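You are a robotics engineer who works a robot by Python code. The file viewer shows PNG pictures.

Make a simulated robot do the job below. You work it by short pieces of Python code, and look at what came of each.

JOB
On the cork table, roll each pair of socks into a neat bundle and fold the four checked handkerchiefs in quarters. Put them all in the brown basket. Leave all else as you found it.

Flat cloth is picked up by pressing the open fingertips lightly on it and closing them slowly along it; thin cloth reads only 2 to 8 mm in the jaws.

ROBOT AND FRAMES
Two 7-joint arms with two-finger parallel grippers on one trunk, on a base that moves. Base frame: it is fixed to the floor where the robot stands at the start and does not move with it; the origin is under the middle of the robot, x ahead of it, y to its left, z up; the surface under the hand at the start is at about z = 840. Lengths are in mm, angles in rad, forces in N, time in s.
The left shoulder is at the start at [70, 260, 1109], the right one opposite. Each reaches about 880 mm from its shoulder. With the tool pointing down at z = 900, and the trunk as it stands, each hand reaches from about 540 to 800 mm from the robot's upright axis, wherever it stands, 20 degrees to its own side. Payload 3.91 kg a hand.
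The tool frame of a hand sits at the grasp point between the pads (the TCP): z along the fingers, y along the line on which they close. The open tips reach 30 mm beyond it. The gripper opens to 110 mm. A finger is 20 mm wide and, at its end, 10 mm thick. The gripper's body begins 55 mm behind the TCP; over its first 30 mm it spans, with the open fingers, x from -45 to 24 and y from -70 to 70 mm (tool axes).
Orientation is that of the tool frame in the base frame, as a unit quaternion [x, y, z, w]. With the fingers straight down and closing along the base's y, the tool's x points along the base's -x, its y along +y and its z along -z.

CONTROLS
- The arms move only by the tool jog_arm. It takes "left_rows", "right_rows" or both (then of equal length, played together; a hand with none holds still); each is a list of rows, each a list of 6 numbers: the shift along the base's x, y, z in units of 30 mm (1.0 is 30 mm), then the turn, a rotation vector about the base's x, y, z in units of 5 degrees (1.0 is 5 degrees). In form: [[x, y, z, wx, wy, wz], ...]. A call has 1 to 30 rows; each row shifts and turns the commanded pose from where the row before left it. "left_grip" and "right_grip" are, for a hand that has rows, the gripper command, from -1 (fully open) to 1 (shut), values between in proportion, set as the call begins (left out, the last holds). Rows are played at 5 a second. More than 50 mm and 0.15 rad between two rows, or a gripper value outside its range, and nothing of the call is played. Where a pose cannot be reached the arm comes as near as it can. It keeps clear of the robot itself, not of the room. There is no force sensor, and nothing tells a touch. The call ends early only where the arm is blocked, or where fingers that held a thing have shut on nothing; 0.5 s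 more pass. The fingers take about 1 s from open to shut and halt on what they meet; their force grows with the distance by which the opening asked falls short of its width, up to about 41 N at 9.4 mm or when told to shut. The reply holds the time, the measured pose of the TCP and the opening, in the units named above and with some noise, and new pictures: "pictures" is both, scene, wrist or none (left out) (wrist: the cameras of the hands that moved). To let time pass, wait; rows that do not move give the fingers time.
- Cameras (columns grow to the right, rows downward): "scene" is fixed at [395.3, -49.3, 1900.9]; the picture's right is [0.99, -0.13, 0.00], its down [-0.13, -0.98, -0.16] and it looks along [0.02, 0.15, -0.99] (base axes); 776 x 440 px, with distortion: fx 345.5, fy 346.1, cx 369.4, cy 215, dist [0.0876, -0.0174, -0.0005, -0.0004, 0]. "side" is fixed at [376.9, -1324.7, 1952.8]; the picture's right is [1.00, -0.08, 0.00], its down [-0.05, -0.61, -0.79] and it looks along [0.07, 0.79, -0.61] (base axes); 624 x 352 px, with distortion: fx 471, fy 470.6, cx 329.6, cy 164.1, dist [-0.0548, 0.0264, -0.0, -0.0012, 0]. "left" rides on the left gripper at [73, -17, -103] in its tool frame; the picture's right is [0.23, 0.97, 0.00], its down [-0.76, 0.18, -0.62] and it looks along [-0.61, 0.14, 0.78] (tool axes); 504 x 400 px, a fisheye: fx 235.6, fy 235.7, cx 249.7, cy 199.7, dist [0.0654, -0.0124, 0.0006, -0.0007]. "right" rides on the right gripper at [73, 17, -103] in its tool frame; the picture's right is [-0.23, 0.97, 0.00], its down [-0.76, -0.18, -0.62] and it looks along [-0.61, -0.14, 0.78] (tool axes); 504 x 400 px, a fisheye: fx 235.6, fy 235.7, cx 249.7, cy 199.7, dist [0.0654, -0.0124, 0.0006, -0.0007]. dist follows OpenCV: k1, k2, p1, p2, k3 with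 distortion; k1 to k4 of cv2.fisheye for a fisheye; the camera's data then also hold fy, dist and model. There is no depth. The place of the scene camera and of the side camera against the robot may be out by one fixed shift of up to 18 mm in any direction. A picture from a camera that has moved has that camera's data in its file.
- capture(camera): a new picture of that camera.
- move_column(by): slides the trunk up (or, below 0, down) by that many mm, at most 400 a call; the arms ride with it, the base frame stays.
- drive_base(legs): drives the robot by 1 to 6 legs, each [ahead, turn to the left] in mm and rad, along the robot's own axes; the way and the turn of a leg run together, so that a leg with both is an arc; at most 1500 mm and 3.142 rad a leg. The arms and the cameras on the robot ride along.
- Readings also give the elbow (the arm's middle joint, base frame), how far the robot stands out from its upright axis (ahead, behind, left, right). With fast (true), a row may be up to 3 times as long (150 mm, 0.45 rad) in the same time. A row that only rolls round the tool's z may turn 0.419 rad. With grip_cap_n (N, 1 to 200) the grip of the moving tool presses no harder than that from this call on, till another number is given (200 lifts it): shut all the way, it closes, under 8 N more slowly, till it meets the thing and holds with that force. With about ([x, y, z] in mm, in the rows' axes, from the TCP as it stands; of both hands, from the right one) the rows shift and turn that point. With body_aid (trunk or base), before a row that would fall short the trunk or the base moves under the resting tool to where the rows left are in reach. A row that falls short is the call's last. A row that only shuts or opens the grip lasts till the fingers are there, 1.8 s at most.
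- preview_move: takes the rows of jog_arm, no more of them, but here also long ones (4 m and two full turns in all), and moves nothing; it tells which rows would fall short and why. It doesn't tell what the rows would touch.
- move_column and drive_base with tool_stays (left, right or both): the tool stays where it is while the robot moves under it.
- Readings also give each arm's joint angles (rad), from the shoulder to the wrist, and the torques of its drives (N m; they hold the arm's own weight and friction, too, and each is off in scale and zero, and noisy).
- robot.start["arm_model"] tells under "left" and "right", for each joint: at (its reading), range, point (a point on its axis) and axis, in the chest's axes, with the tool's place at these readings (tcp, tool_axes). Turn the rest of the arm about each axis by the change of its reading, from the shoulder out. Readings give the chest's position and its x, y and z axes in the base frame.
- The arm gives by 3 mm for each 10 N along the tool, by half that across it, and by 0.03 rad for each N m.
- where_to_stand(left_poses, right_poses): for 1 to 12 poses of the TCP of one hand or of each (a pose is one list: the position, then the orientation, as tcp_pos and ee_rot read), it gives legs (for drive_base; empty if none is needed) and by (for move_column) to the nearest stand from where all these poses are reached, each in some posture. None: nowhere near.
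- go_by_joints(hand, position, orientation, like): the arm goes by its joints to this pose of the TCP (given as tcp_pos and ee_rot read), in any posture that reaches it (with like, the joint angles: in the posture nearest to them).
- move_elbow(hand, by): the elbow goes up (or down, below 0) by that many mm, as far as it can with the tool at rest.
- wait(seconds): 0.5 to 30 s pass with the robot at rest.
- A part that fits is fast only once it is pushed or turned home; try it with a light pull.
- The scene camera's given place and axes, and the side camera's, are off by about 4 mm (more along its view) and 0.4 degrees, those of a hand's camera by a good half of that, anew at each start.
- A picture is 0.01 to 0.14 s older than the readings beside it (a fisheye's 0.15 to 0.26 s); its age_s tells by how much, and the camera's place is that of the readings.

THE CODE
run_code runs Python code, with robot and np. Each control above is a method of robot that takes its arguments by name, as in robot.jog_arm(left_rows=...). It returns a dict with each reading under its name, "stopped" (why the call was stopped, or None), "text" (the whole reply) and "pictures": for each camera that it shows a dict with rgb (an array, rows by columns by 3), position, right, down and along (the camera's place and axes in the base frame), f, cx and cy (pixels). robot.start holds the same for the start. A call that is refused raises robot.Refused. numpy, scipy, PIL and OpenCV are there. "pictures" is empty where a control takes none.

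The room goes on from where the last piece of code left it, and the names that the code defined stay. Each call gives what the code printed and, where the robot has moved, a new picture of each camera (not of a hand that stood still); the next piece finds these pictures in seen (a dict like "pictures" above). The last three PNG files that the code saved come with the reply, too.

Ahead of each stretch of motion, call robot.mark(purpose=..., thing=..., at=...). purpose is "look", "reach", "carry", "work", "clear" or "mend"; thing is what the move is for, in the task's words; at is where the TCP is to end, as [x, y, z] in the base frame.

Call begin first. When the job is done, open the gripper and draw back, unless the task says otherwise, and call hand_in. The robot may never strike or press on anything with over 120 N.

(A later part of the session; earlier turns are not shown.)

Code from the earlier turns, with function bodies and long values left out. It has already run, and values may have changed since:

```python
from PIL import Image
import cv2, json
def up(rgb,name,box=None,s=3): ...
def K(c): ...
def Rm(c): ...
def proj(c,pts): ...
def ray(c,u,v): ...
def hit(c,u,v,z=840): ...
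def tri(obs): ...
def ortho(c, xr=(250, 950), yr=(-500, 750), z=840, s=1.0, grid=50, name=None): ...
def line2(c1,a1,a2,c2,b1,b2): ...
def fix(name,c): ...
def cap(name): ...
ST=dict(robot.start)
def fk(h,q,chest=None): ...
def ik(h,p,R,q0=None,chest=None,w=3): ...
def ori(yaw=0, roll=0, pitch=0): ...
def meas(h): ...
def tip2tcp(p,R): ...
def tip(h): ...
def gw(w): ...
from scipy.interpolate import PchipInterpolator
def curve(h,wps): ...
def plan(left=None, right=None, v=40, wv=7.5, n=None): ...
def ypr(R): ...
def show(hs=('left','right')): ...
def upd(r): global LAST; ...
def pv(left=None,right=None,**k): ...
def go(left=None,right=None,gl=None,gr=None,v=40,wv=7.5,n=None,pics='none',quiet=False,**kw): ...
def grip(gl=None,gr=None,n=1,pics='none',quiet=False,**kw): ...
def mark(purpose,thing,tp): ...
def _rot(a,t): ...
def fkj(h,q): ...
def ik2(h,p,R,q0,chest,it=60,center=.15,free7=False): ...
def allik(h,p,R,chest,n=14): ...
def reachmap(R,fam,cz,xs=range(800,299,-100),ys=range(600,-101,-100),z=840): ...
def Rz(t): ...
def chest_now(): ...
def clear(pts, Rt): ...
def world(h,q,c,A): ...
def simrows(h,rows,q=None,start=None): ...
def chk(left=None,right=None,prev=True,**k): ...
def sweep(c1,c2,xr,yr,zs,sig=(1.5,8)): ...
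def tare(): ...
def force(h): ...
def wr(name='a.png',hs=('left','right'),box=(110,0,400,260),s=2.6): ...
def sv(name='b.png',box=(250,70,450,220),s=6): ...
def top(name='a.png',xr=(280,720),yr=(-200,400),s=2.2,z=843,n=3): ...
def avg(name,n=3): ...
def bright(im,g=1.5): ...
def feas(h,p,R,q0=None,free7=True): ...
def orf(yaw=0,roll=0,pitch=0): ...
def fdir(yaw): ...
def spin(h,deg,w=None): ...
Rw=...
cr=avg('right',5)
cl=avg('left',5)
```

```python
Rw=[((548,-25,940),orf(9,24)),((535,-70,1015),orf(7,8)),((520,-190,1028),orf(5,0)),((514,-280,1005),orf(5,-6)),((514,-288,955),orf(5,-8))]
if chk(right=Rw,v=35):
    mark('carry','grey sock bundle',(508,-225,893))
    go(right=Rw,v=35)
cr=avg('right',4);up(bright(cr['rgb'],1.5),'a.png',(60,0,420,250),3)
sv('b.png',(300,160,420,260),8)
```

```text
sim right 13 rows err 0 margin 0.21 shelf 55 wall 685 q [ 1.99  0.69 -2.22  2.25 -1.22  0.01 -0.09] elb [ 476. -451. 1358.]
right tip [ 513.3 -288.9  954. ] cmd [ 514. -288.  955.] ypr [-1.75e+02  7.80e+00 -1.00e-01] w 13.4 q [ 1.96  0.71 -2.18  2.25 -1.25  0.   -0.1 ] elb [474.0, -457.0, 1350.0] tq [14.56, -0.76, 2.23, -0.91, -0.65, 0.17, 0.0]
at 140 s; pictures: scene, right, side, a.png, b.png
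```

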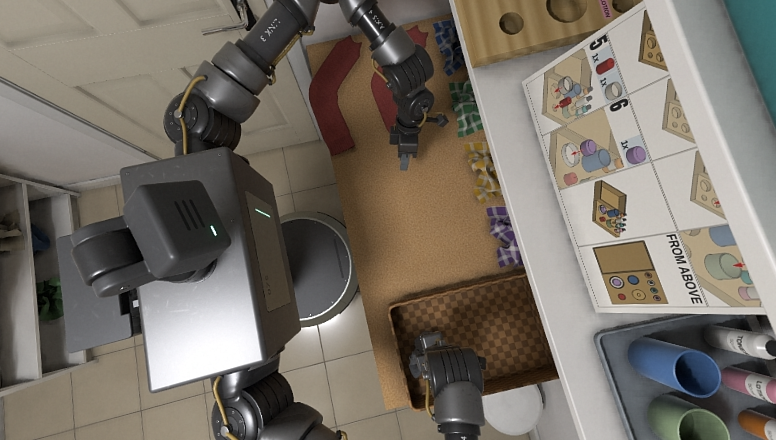

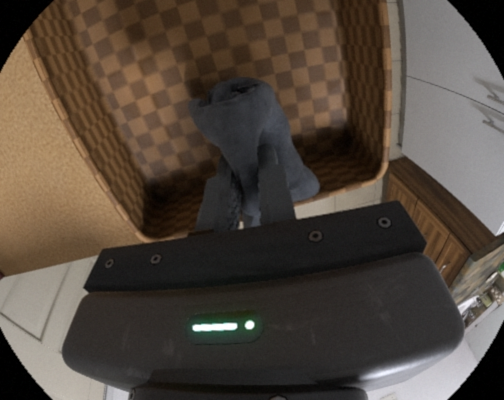

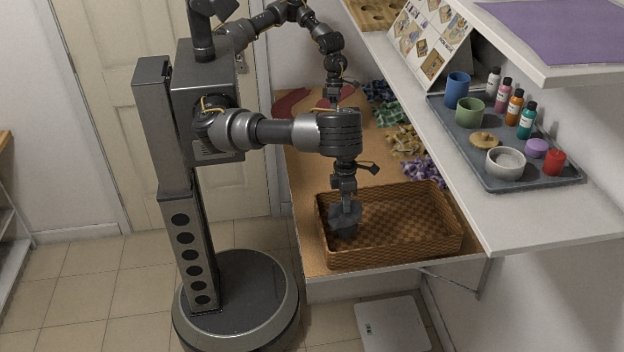

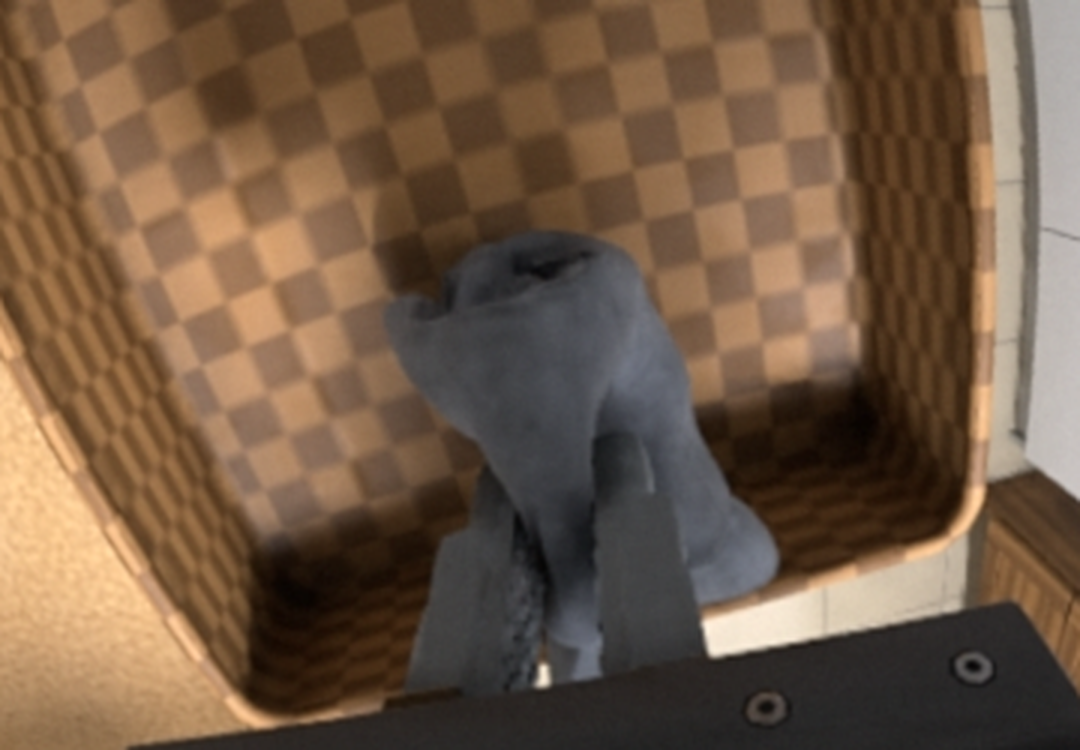

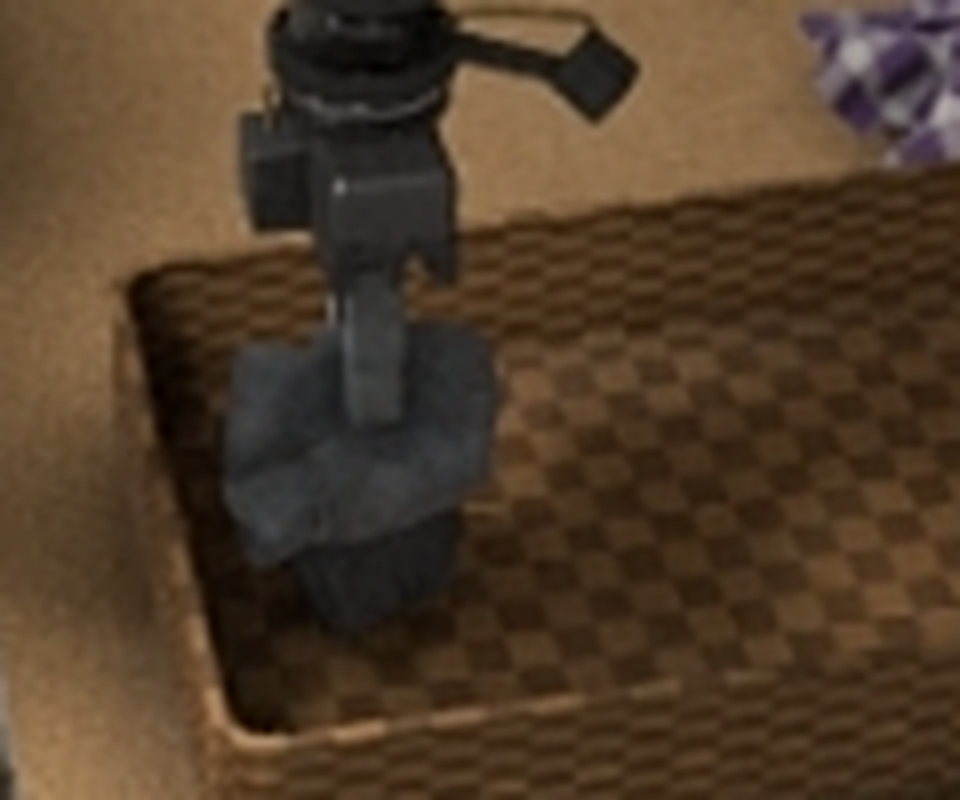

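```python
sd=cap('side')
def hity(c,u,v,y):
    r=ray(c,u,v);p=np.array(c['position'],float);return p+r*(y-p[1])/r[1]
print('finger tip',hity(sd,300+375/8,160+422/8,-306).round(),'roll bottom',hity(sd,300+370/8,160+540/8,-305).round())
for y in(-250,-265,-280,-295): print(y,hity(sd,300+345/8,160+633/8,y).round(),hity(sd,300+455/8,160+580/8,y).round())
Image.fromarray(bright(ortho(cr,(420,720),(-460,-130),846,3,grid=20),1.4)).save('a.png')
```

```text
finger tip [ 516. -306.  954.] roll bottom [ 516. -305.  889.]
-250 [ 514. -250.  777.] [ 560. -250.  805.]
-265 [ 512. -265.  794.] [ 557. -265.  821.]
-280 [ 510. -280.  810.] [ 555. -280.  837.]
-295 [ 508. -295.  826.] [ 552. -295.  853.]
at 140 s; pictures: a.png
```

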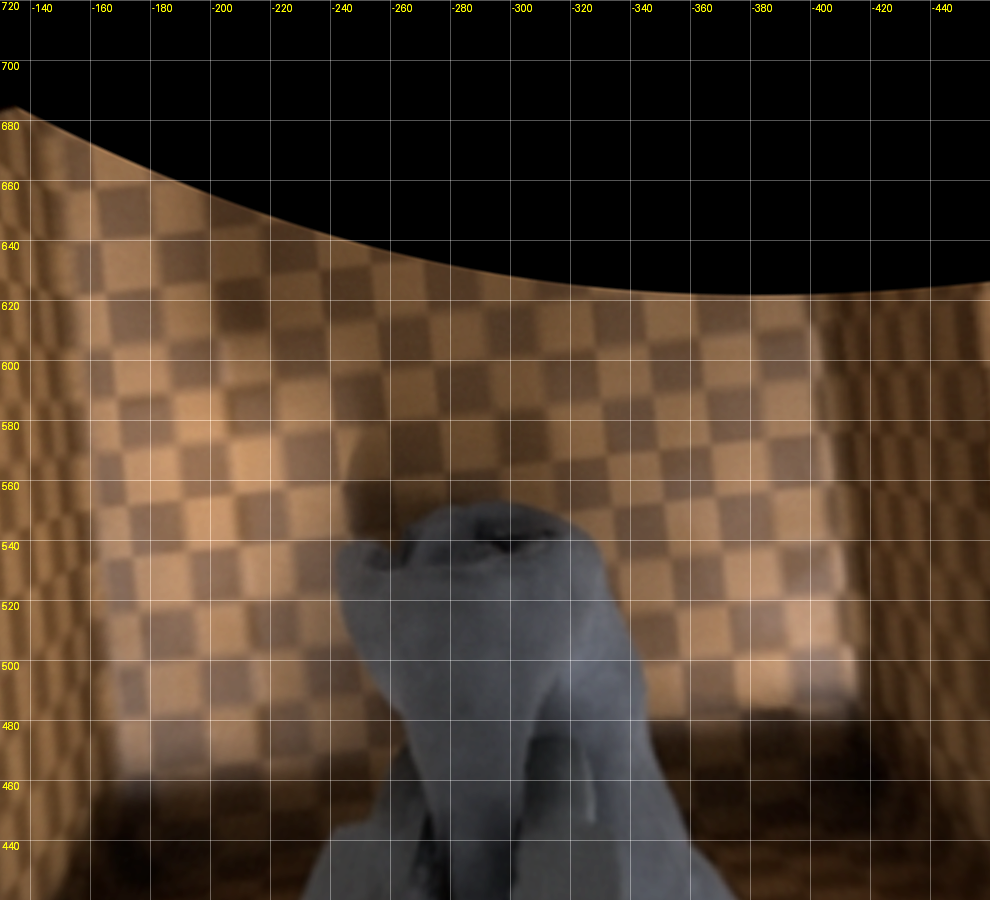

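```python
Rw=[((512,-258,930),orf(5,-8)),((510,-222,905),orf(5,-4)),((509,-207,897),orf(5,2))]
if chk(right=Rw,v=20):
    go(right=Rw,v=20)
cr=avg('right',4);up(bright(cr['rgb'],1.5),'a.png',(100,0,400,250),3.5)
sv('b.png',(300,160,420,260),8)
```

```text
sim right 7 rows err 0 margin 0.23 shelf 102 wall 826 q [ 1.78  0.62 -2.15  2.18 -1.07 -0.1  -0.07] elb [ 503. -424. 1302.]
right tip [ 508.8 -207.1  896.7] cmd [ 509. -207.  897.] ypr [-1.75e+02 -1.90e+00 -1.00e-01] w 13.4 q [ 1.76  0.63 -2.11  2.19 -1.1  -0.11 -0.07] elb [503.0, -428.0, 1295.0] tq [14.84, 0.93, 2.68, 0.52, -0.17, 0.07, 0.01]
at 141 s; pictures: scene, right, side, a.png, b.png
```

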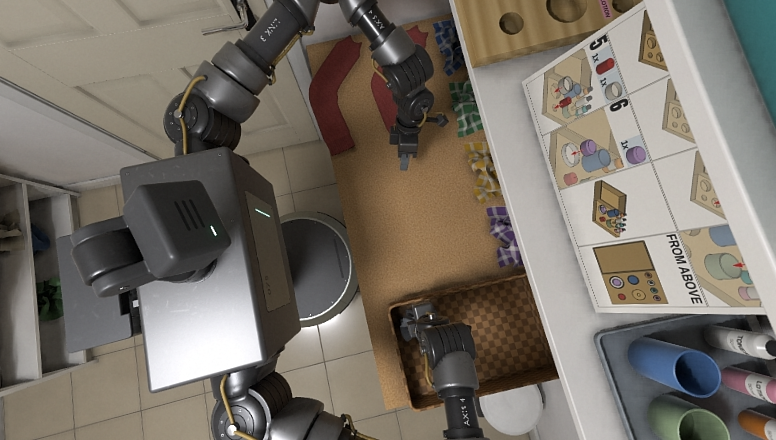

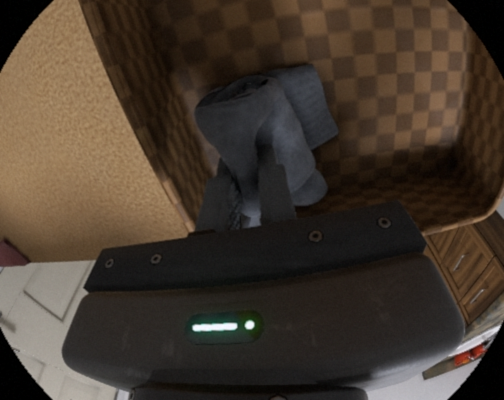

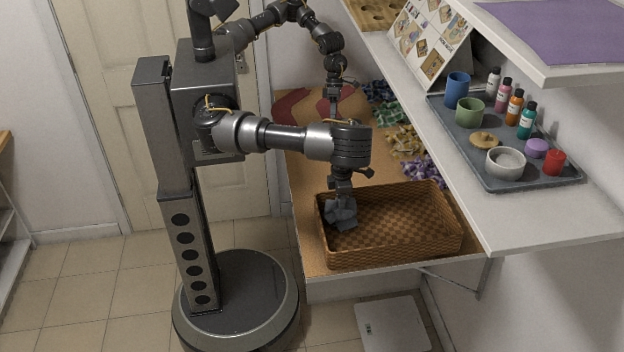

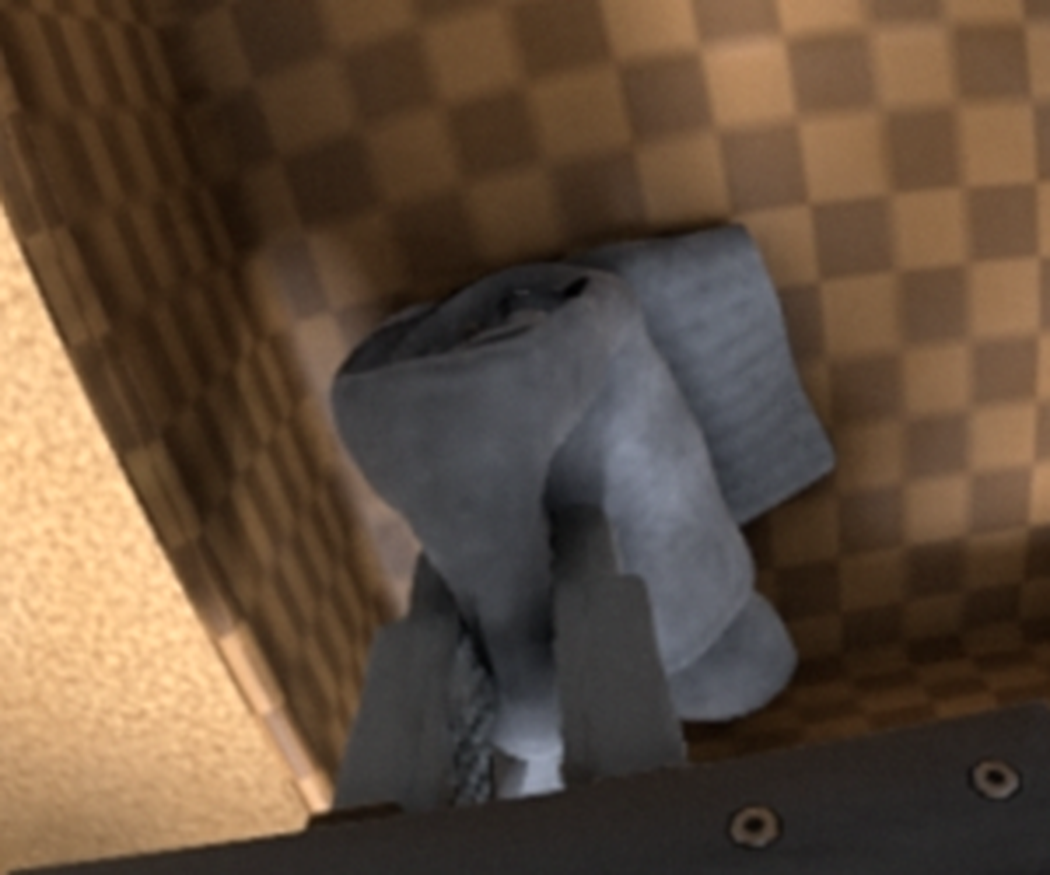

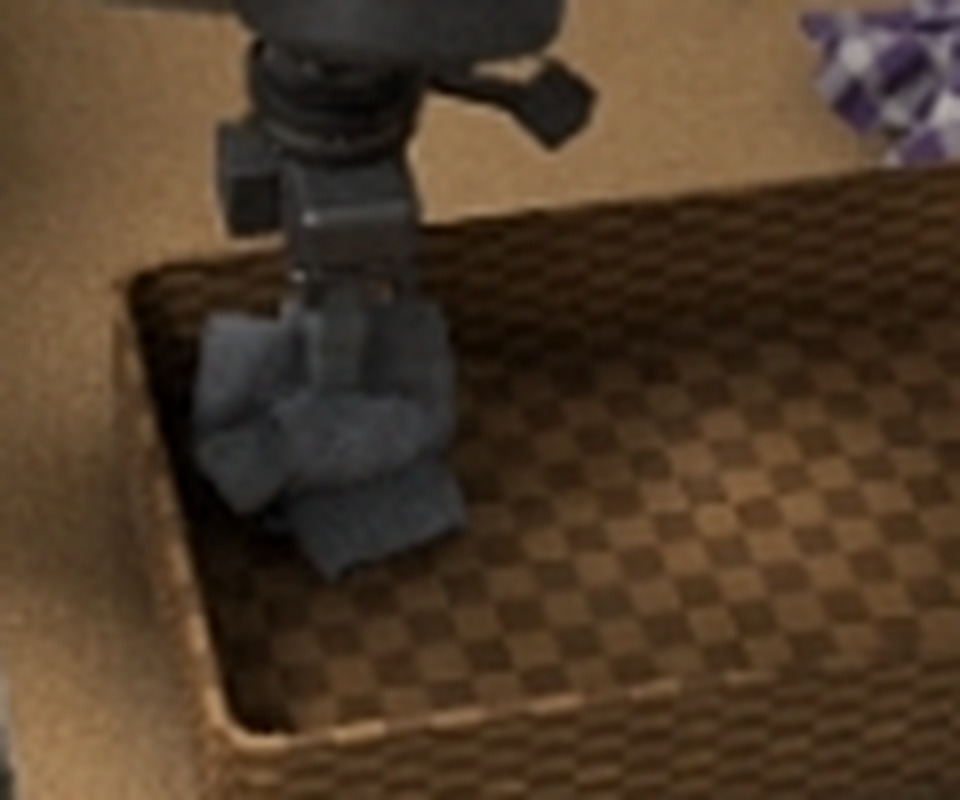

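```python
Rw=[((512,-232,900),orf(7,16)),((515,-258,892),orf(9,30)),((517,-272,880),orf(10,36))]
if chk(right=Rw,v=15):
    mark('work','grey sock bundle',Rw[-1][0])
    go(right=Rw,v=15,quiet=True)
    cr=avg('right',4);up(bright(cr['rgb'],1.6),'a.png',(100,0,400,250),3.5)
    mark('clear','grey sock bundle',(520,-280,960))
    grip(gr=30,quiet=True)
    go(right=[((518,-290,898),orf(10,34)),((518,-292,930),orf(9,24)),((516,-262,965),orf(7,8))],v=22)
cr=avg('right',4);up(bright(cr['rgb'],1.6),'b.png',(100,0,400,250),3.5)
sv('c.png',(300,160,420,260),8)
```

```text
sim right 7 rows err 0 margin 0.33 shelf 106 wall 839 q [ 1.58  1.15 -2.06  1.92 -0.71  0.33 -0.87] elb [ 379. -575. 1236.]
right tip [ 515.7 -263.   964.3] cmd [ 516. -262.  965.] ypr [-173.    -8.    -0.3] w 30.0 q [ 1.94  0.9  -2.08  2.23 -1.13  0.09 -0.3 ] elb [437.0, -514.0, 1327.0] tq [14.05, -1.1, 2.74, -1.28, -0.06, 0.15, 0.01]
at 146 s; pictures: scene, right, side, a.png, b.png, c.png
```

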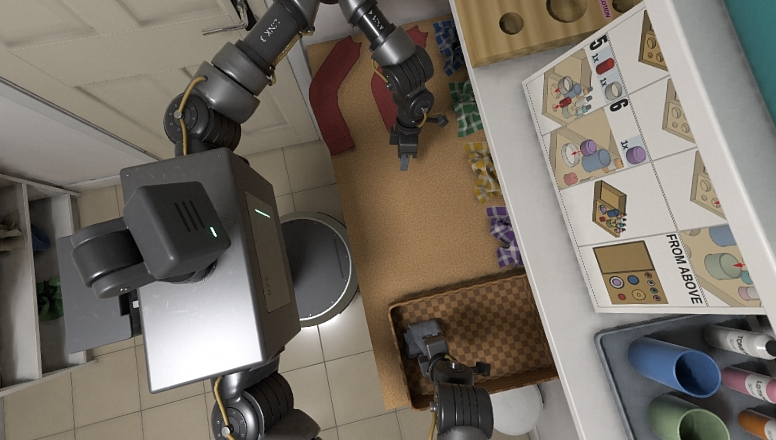

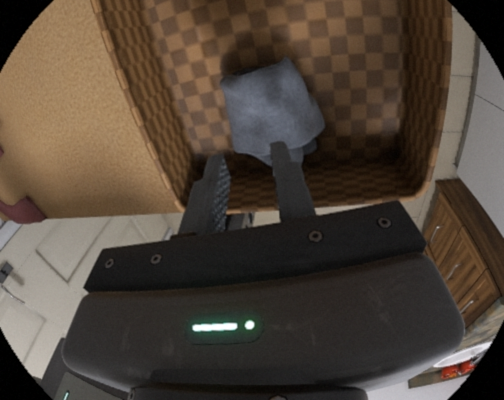

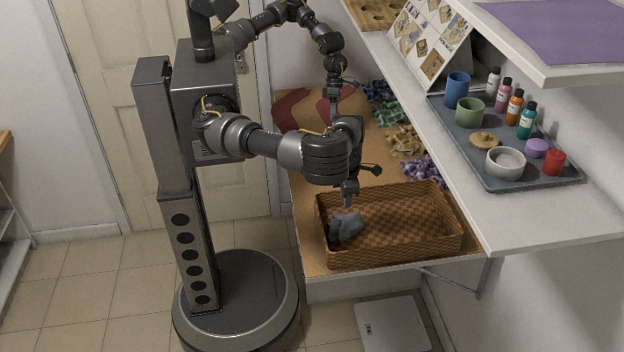

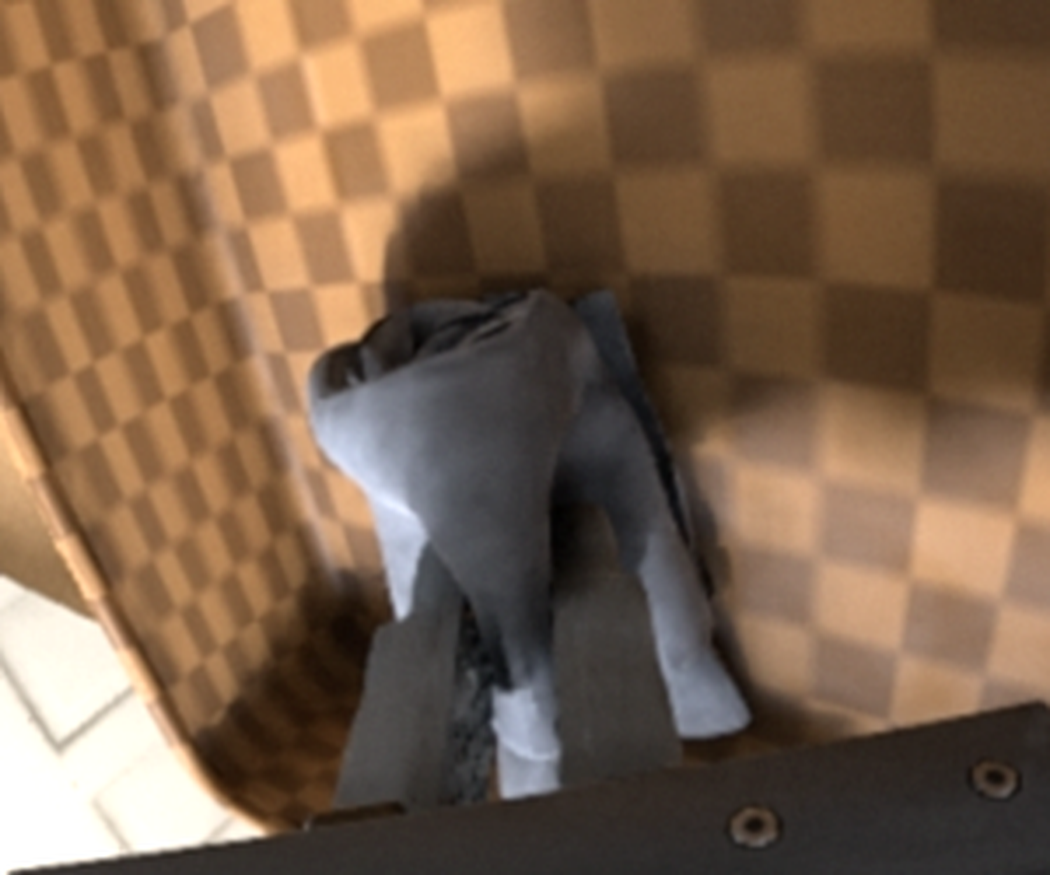

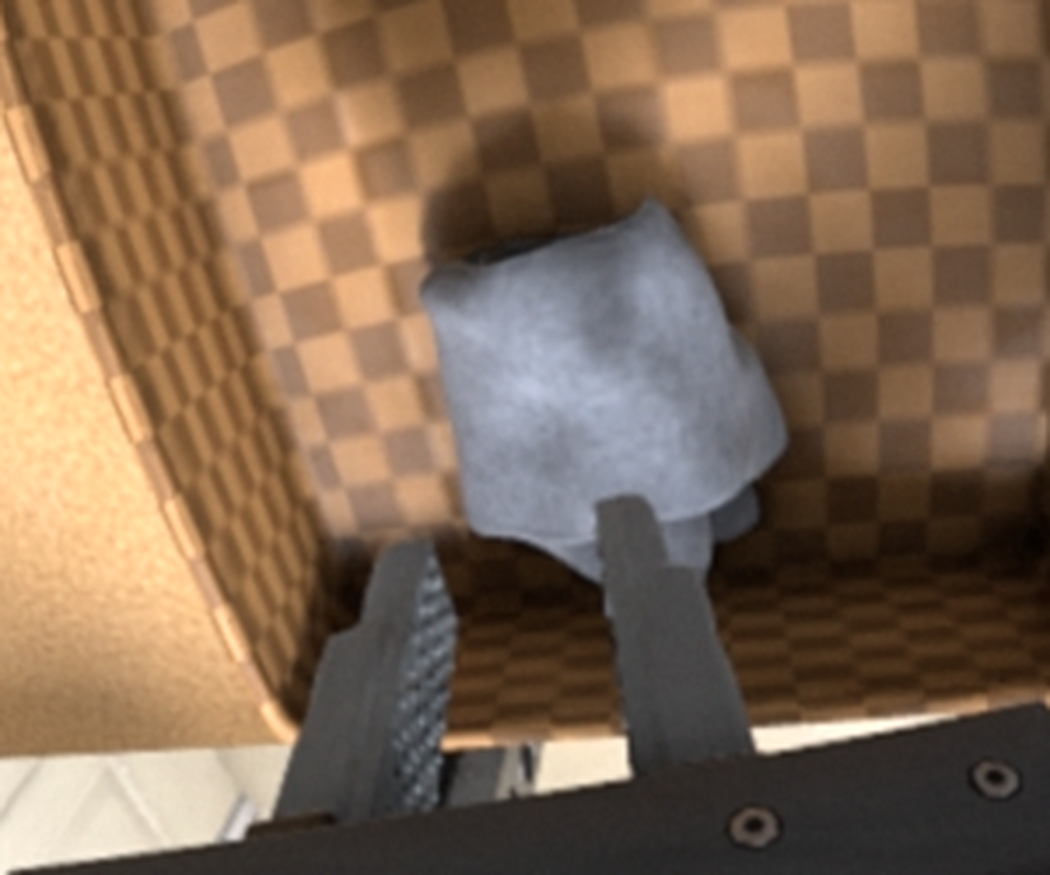

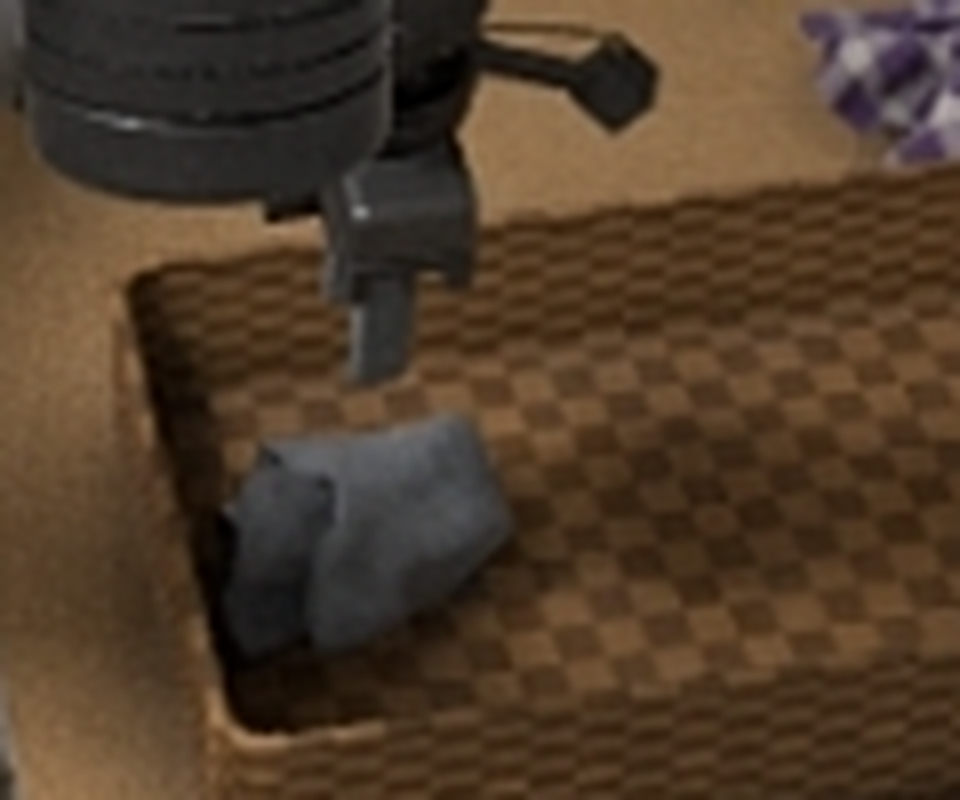

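```python
Lw=[((548,320,890),orf(0,-4)),((554,337,862),orf(2,2))]
if chk(left=Lw):
    mark('reach','red sock',(554,337,842))
    go(left=Lw,gl=40)
cl=avg('left',3);Image.fromarray(bright(ortho(cl,(460,660),(240,480),844,4,grid=20),1.3)).save('a.png')
```

```text
sim left 5 rows err 0 margin 0.34 shelf 47 wall 114 q [ 1.74  0.57 -2.23  1.73 -1.02  0.03 -0.51] elb [ 420.  472. 1285.]
left tip [553.6 336.9 860.8] cmd [554. 337. 862.] ypr [-178.1   -2.     0.2] w 40.5 q [ 1.71  0.58 -2.19  1.72 -1.04  0.02 -0.52] elb [419.0, 475.0, 1279.0] tq [23.43, -0.37, 6.48, 0.39, 0.04, -0.25, 0.04]
at 148 s; pictures: scene, left, side, a.png
```

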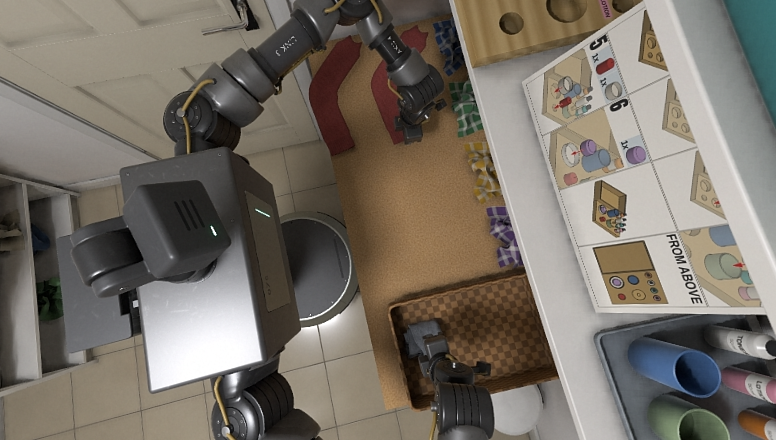

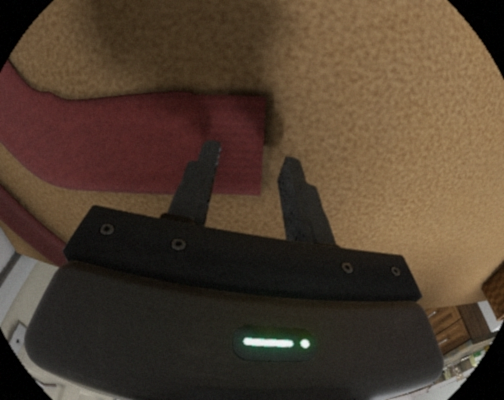

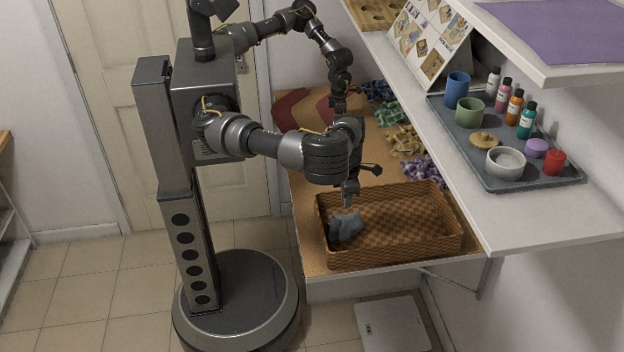

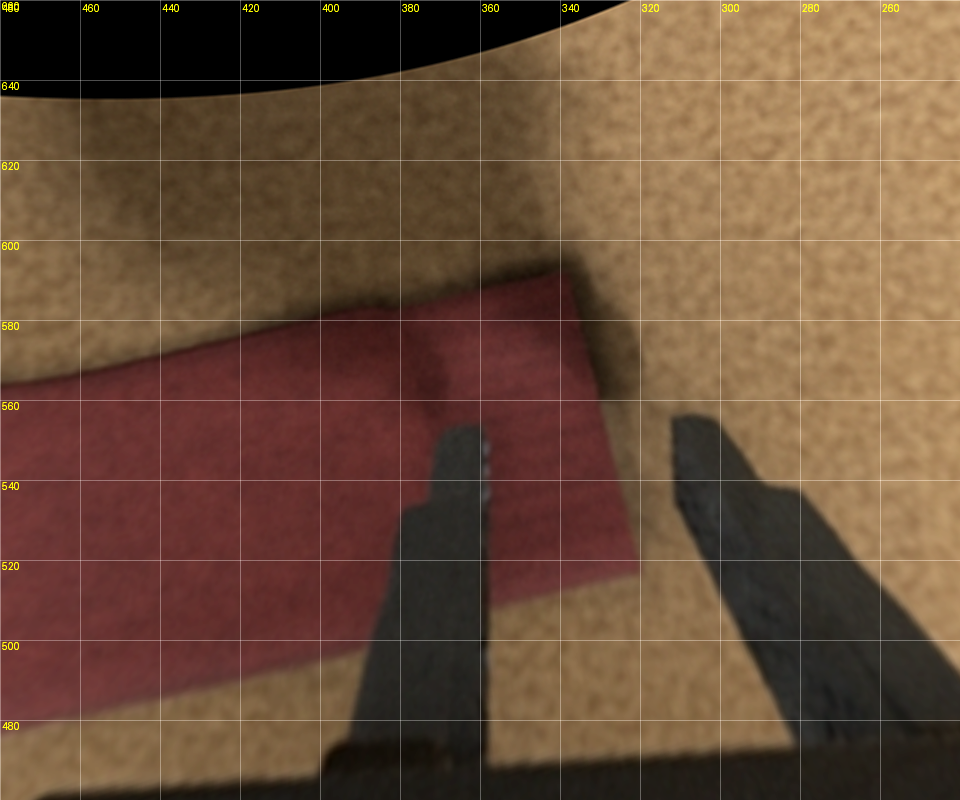

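```python
go(left=[((551,352,850),orf(5,0)),((551,353,839.5),None)],gl=30,v=12,quiet=True)
grip(gl=0,grip_cap_n=15)
Lw=[((540,335,875),orf(3,0)),((480,230,895),orf(0,0)),((462,140,890),orf(6,0)),((485,50,870),orf(14,0)),((500,8,850),orf(16,0))]
if ST['left_gripper_width']>1.2 and chk(left=Lw,v=35):
    mark('carry','red sock',(500,8,845))
    go(left=Lw,v=35)
top(xr=(280,720),yr=(-120,720),s=1.7);wr('b.png',hs=('left',),box=(60,0,400,250),s=3)
```

```text
left tip [550.5 351.9 841.8] cmd [551.  353.  839.5] ypr [-1.75e+02  1.00e-01  1.00e-01] w 2.2 q [ 1.67  0.63 -2.19  1.69 -1.    0.02 -0.55] elb [408.0, 490.0, 1264.0] tq [19.02, -0.54, 5.53, 0.14, 0.12, -0.14, 0.0]
 sim left 13 rows err 0 margin 0.27 shelf 62 wall 132 q [ 1.61 -0.13 -2.03  1.64 -1.11  0.01  0.37] elb [ 487.  218. 1251.]
left tip [499.1   7.7 849.4] cmd [500.   8. 850.] ypr [-1.639e+02  1.000e-01  2.000e-01] w 2.2 q [ 1.6  -0.13 -2.    1.65 -1.13  0.    0.37] elb [488.1, 220.0, 1246.0] tq [22.3, -0.02, 7.81, 0.0, 0.05, -0.08, 0.05]
at 155 s; pictures: scene, left, side, a.png, b.png
```

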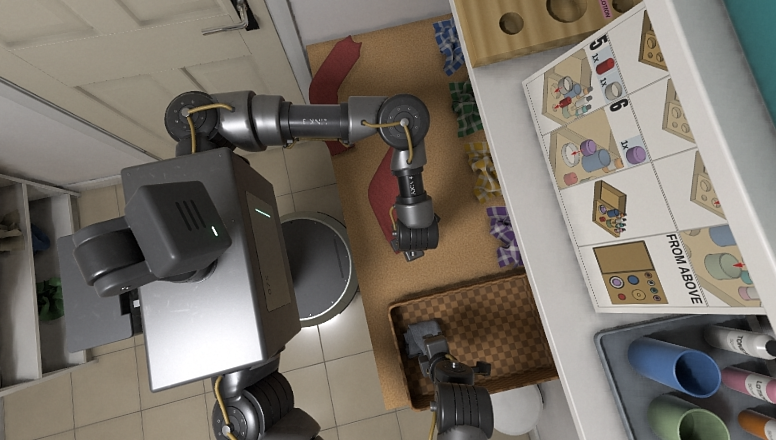

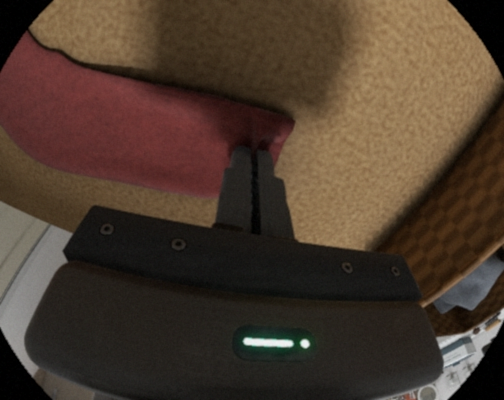

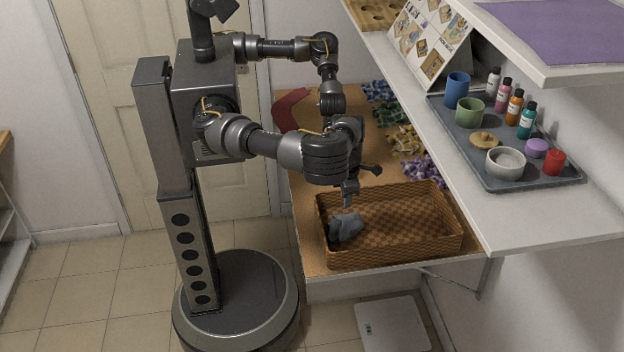

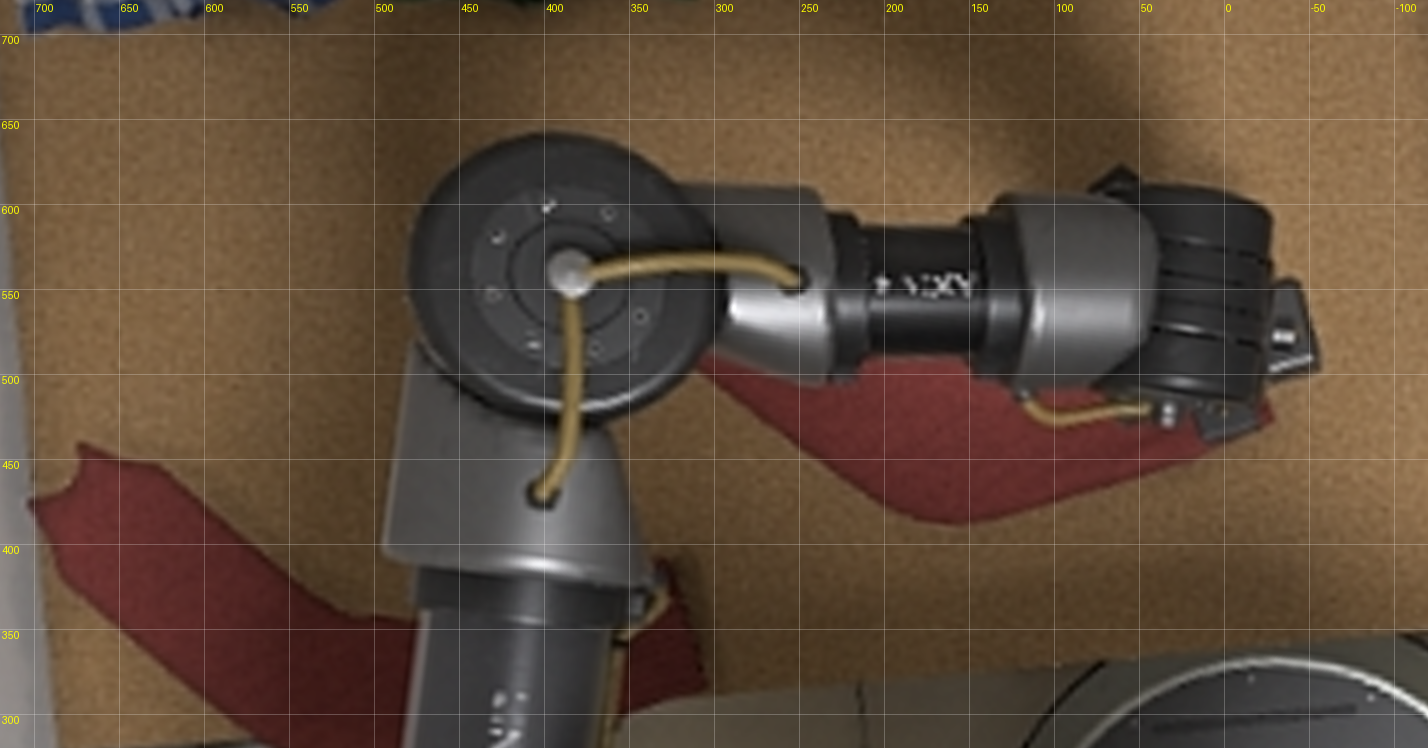

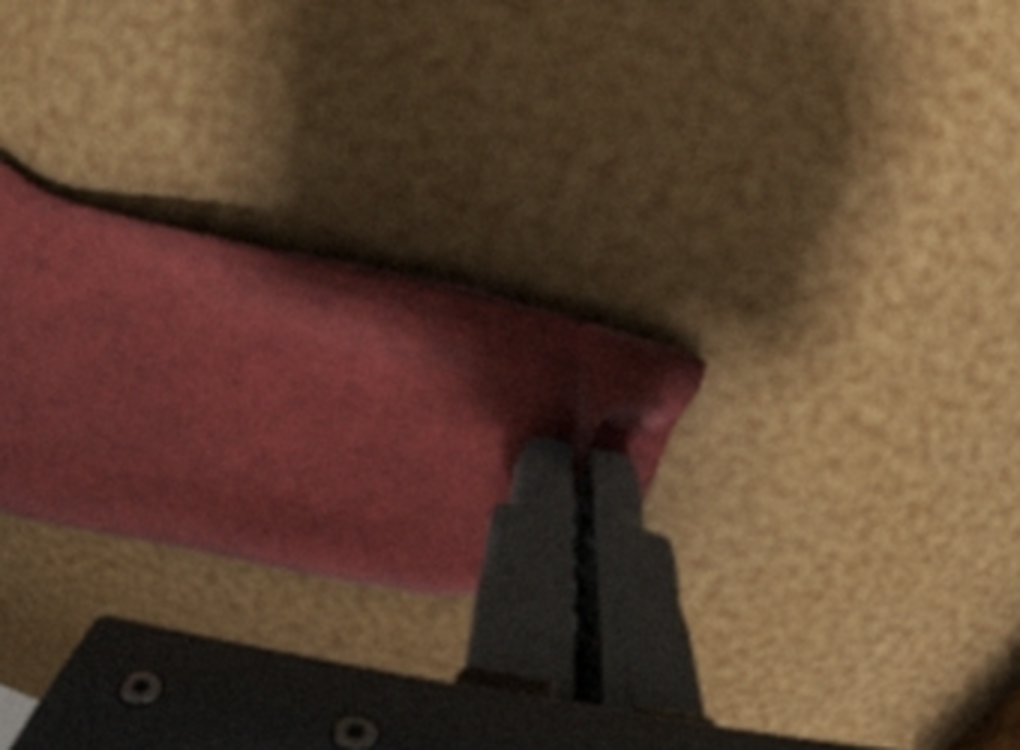

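```python
Lw=[((500,10,880),None),((440,200,905),orf(10,-6)),((360,335,885),orf(5,-2)),((350,347,860),orf(5,0))]
if chk(left=Lw):
    mark('clear','red sock',(500,10,880))
    grip(gl=30,quiet=True)
    mark('reach','second red sock',(350,347,842))
    go(left=Lw)
    SR=top(xr=(280,720),yr=(-120,720),s=1.7)
    cl=avg('left',3);Image.fromarray(bright(ortho(cl,(260,460),(240,480),844,4,grid=20),1.3)).save('b.png')
```

```text
sim left 12 rows err 0 margin 0.05 shelf 68 wall 59 q [ 1.68  0.88 -2.24  2.44 -1.12 -0.38 -0.14] elb [ 339.  559. 1257.]
left tip [348.4 346.7 859.2] cmd [350. 347. 860.] ypr [-1.748e+02  1.000e-01  0.000e+00] w 30.2 q [ 1.65  0.9  -2.2   2.44 -1.14 -0.39 -0.14] elb [336.0, 561.0, 1252.0] tq [15.64, 0.15, 5.18, 3.12, -0.08, -0.19, 0.05]
at 159 s; pictures: scene, left, side, a.png, b.png
```

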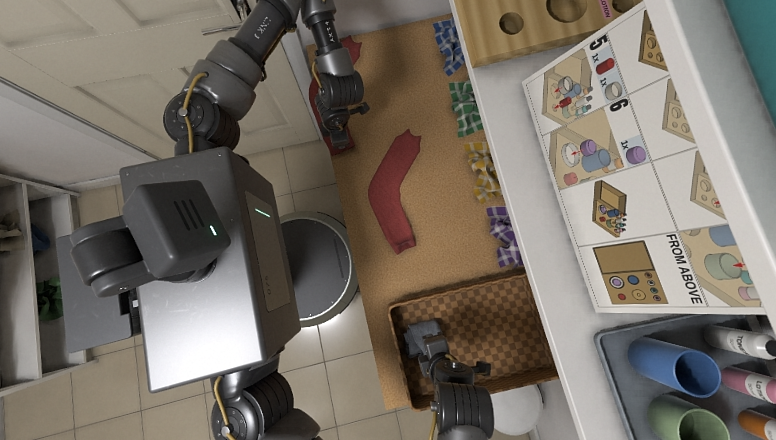

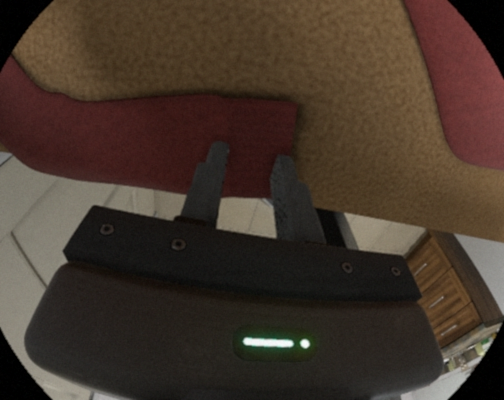

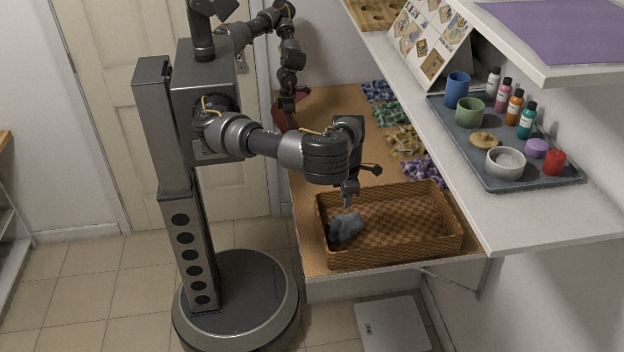

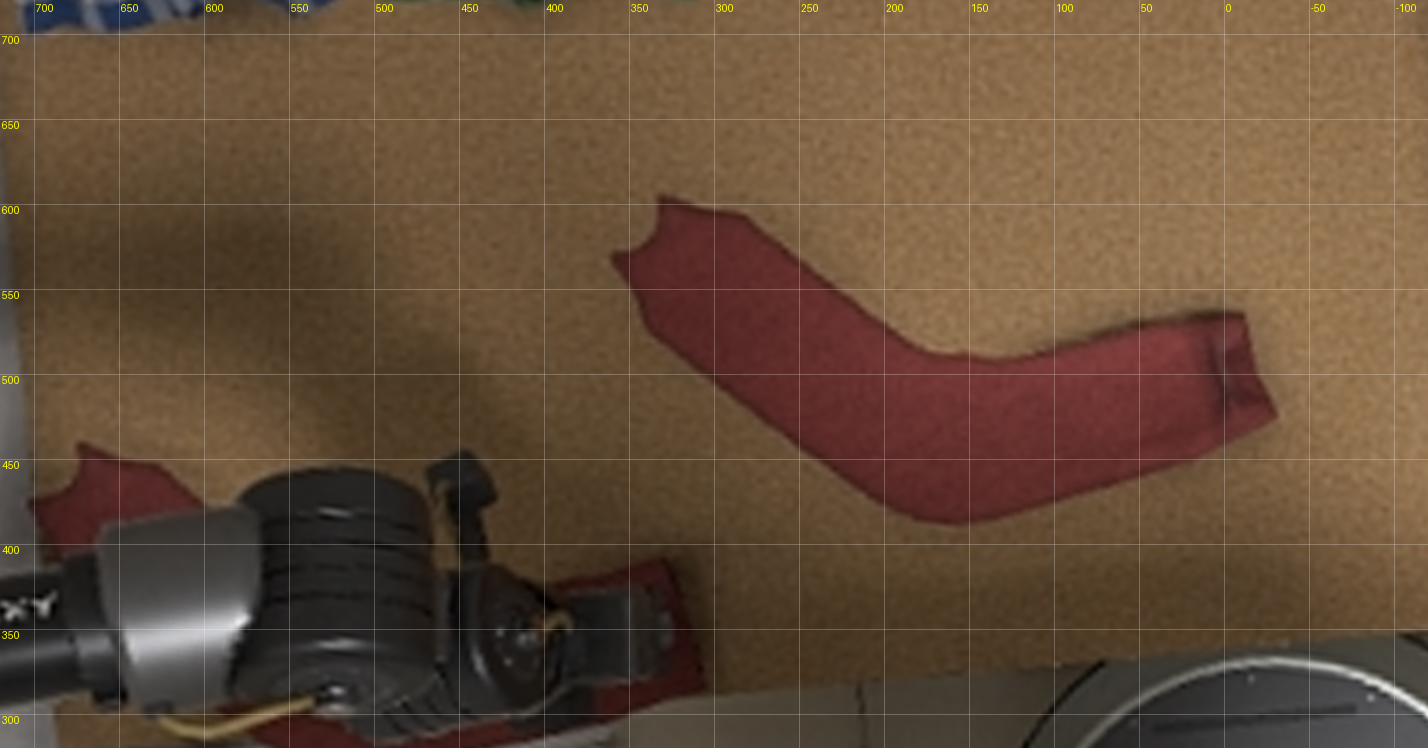

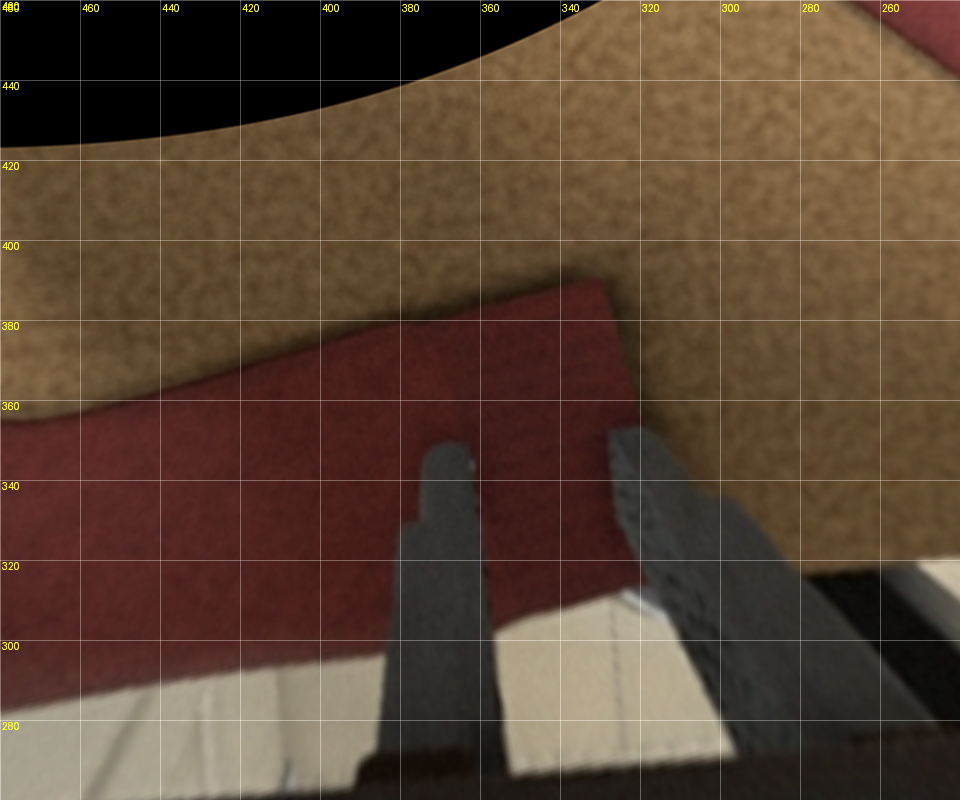

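```python
go(left=[((348,343,850),None),((348,343,839.5),None)],v=12,quiet=True)
grip(gl=0,grip_cap_n=15)
poly=np.array([(535,-10),(509,125),(513,175),(593,282),(605,332),(570,360),(526,337),(420,195),(412,155),(450,20),(474,-30)],np.float32)
G=np.array([(x,y) for x in range(400,620,12) for y in range(-30,370,12) if cv2.pointPolygonTest(poly,(float(x),float(y)),False)>0],float)-[497,4]
G=G[np.linalg.norm(G,axis=1)>70]
from scipy.optimize import minimize_scalar
def trail(path,th):
    path=np.array(path,float);s=np.r_[0,np.cumsum(np.linalg.norm(np.diff(path,axis=0),axis=1))]
    pp=PchipInterpolator(s,path)(np.linspace(0,s[-1],50))
    for a,b in zip(pp[:-1],pp[1:]):
        r=G@np.array([[np.cos(th),np.sin(th)],[-np.sin(th),np.cos(th)]]);perp=np.c_[-r[:,1],r[:,0]]
        th+=minimize_scalar(lambda w:np.linalg.norm((b-a)+w*perp,axis=1).sum(),bounds=(-.2,.2),method='bounded').x
    return round(np.degrees(th),1)
print('check first sock (should be 0):',trail([(551,353),(540,335),(480,230),(462,140),(485,50),(500,8)],np.radians(-4)))
for path in([(348,343),(560,400),(585,330),(520,200),(480,90),(497,4)],[(348,343),(500,420),(585,390),(560,280),(490,130),(497,4)],[(348,343),(480,400),(575,370),(575,260),(520,110),(497,4)],[(348,343),(480,380),(580,330),(580,210),(530,80),(497,4)]):
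    print(path,trail(path,np.radians(-.8)))
```

```text
left tip [347.3 341.5 842.1] cmd [348.  343.  839.5] ypr [-1.752e+02  1.000e-01  2.000e-01] w 2.2 q [ 1.59  0.88 -2.2   2.4  -1.12 -0.43 -0.17] elb [341.0, 557.0, 1237.0] tq [13.47, 0.16, 3.71, 2.29, -0.19, -0.25, 0.04]
check first sock (should be 0): -0.0
[(348, 343), (560, 400), (585, 330), (520, 200), (480, 90), (497, 4)] 3.4
[(348, 343), (500, 420), (585, 390), (560, 280), (490, 130), (497, 4)] 2.5
[(348, 343), (480, 400), (575, 370), (575, 260), (520, 110), (497, 4)] -1.3
[(348, 343), (480, 380), (580, 330), (580, 210), (530, 80), (497, 4)] -3.5
at 162 s; pictures: scene, left, side
```

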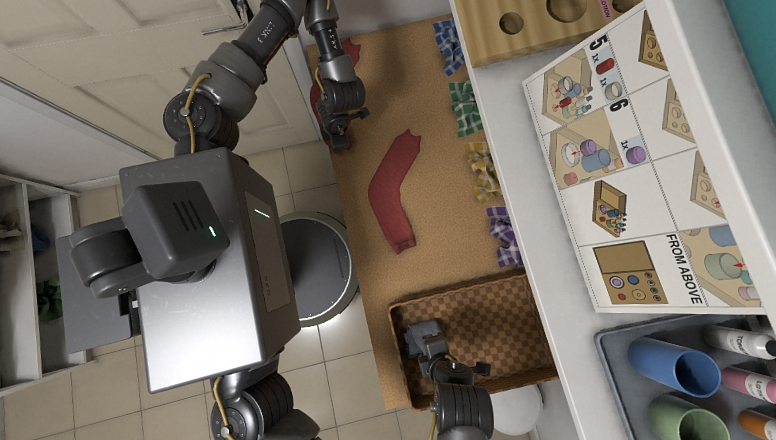

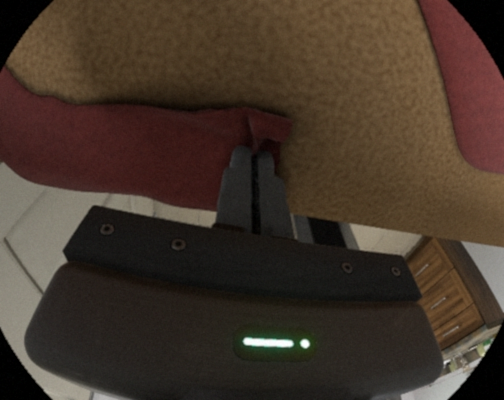

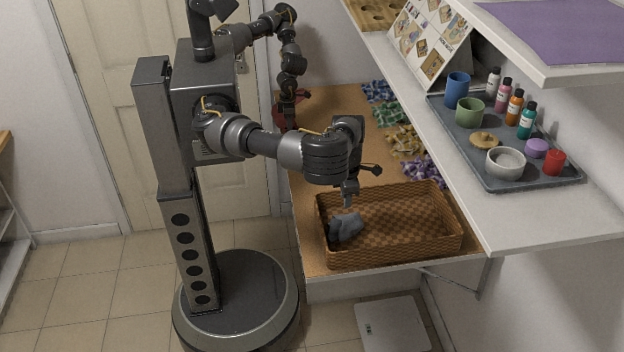

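```python
path=[(348,343),(480,400),(572,372),(570,262),(514,112),(499,20)]
ths=[trail(path[:i+1],np.radians(-.8)) for i in range(1,len(path))];print(ths)
zs=[880,890,905,905,868]
Lw=[((x,y,z),orf(7+t,0)) for (x,y),z,t in zip(path[1:],zs,ths)]
if chk(left=Lw,v=32):
    mark('carry','second red sock',(497,4,848))
    go(left=Lw,v=32)
top(xr=(280,720),yr=(-120,500),s=2.2);wr('b.png',hs=('left',),box=(0,0,400,250),s=3);sv('c.png',(280,80,400,180),8)
```

```text
[np.float64(32.6), np.float64(44.2), np.float64(27.8), np.float64(3.8), np.float64(0.2)]
 sim left 21 rows err 0 margin 0.16 shelf 25 wall 43 q [ 1.65 -0.1  -2.02  1.71 -1.11  0.02  0.24] elb [ 488.  230. 1268.]
left tip [497.9  19.8 867.5] cmd [499.  20. 868.] ypr [-1.727e+02 -1.000e-01  1.000e-01] w 2.0 q [ 1.62 -0.08 -1.96  1.7  -1.18 -0.    0.23] elb [489.0, 235.0, 1255.0] tq [22.92, 1.37, 7.9, 0.46, 0.12, -0.09, -0.04]
at 167 s; pictures: scene, left, side, a.png, b.png, c.png
```

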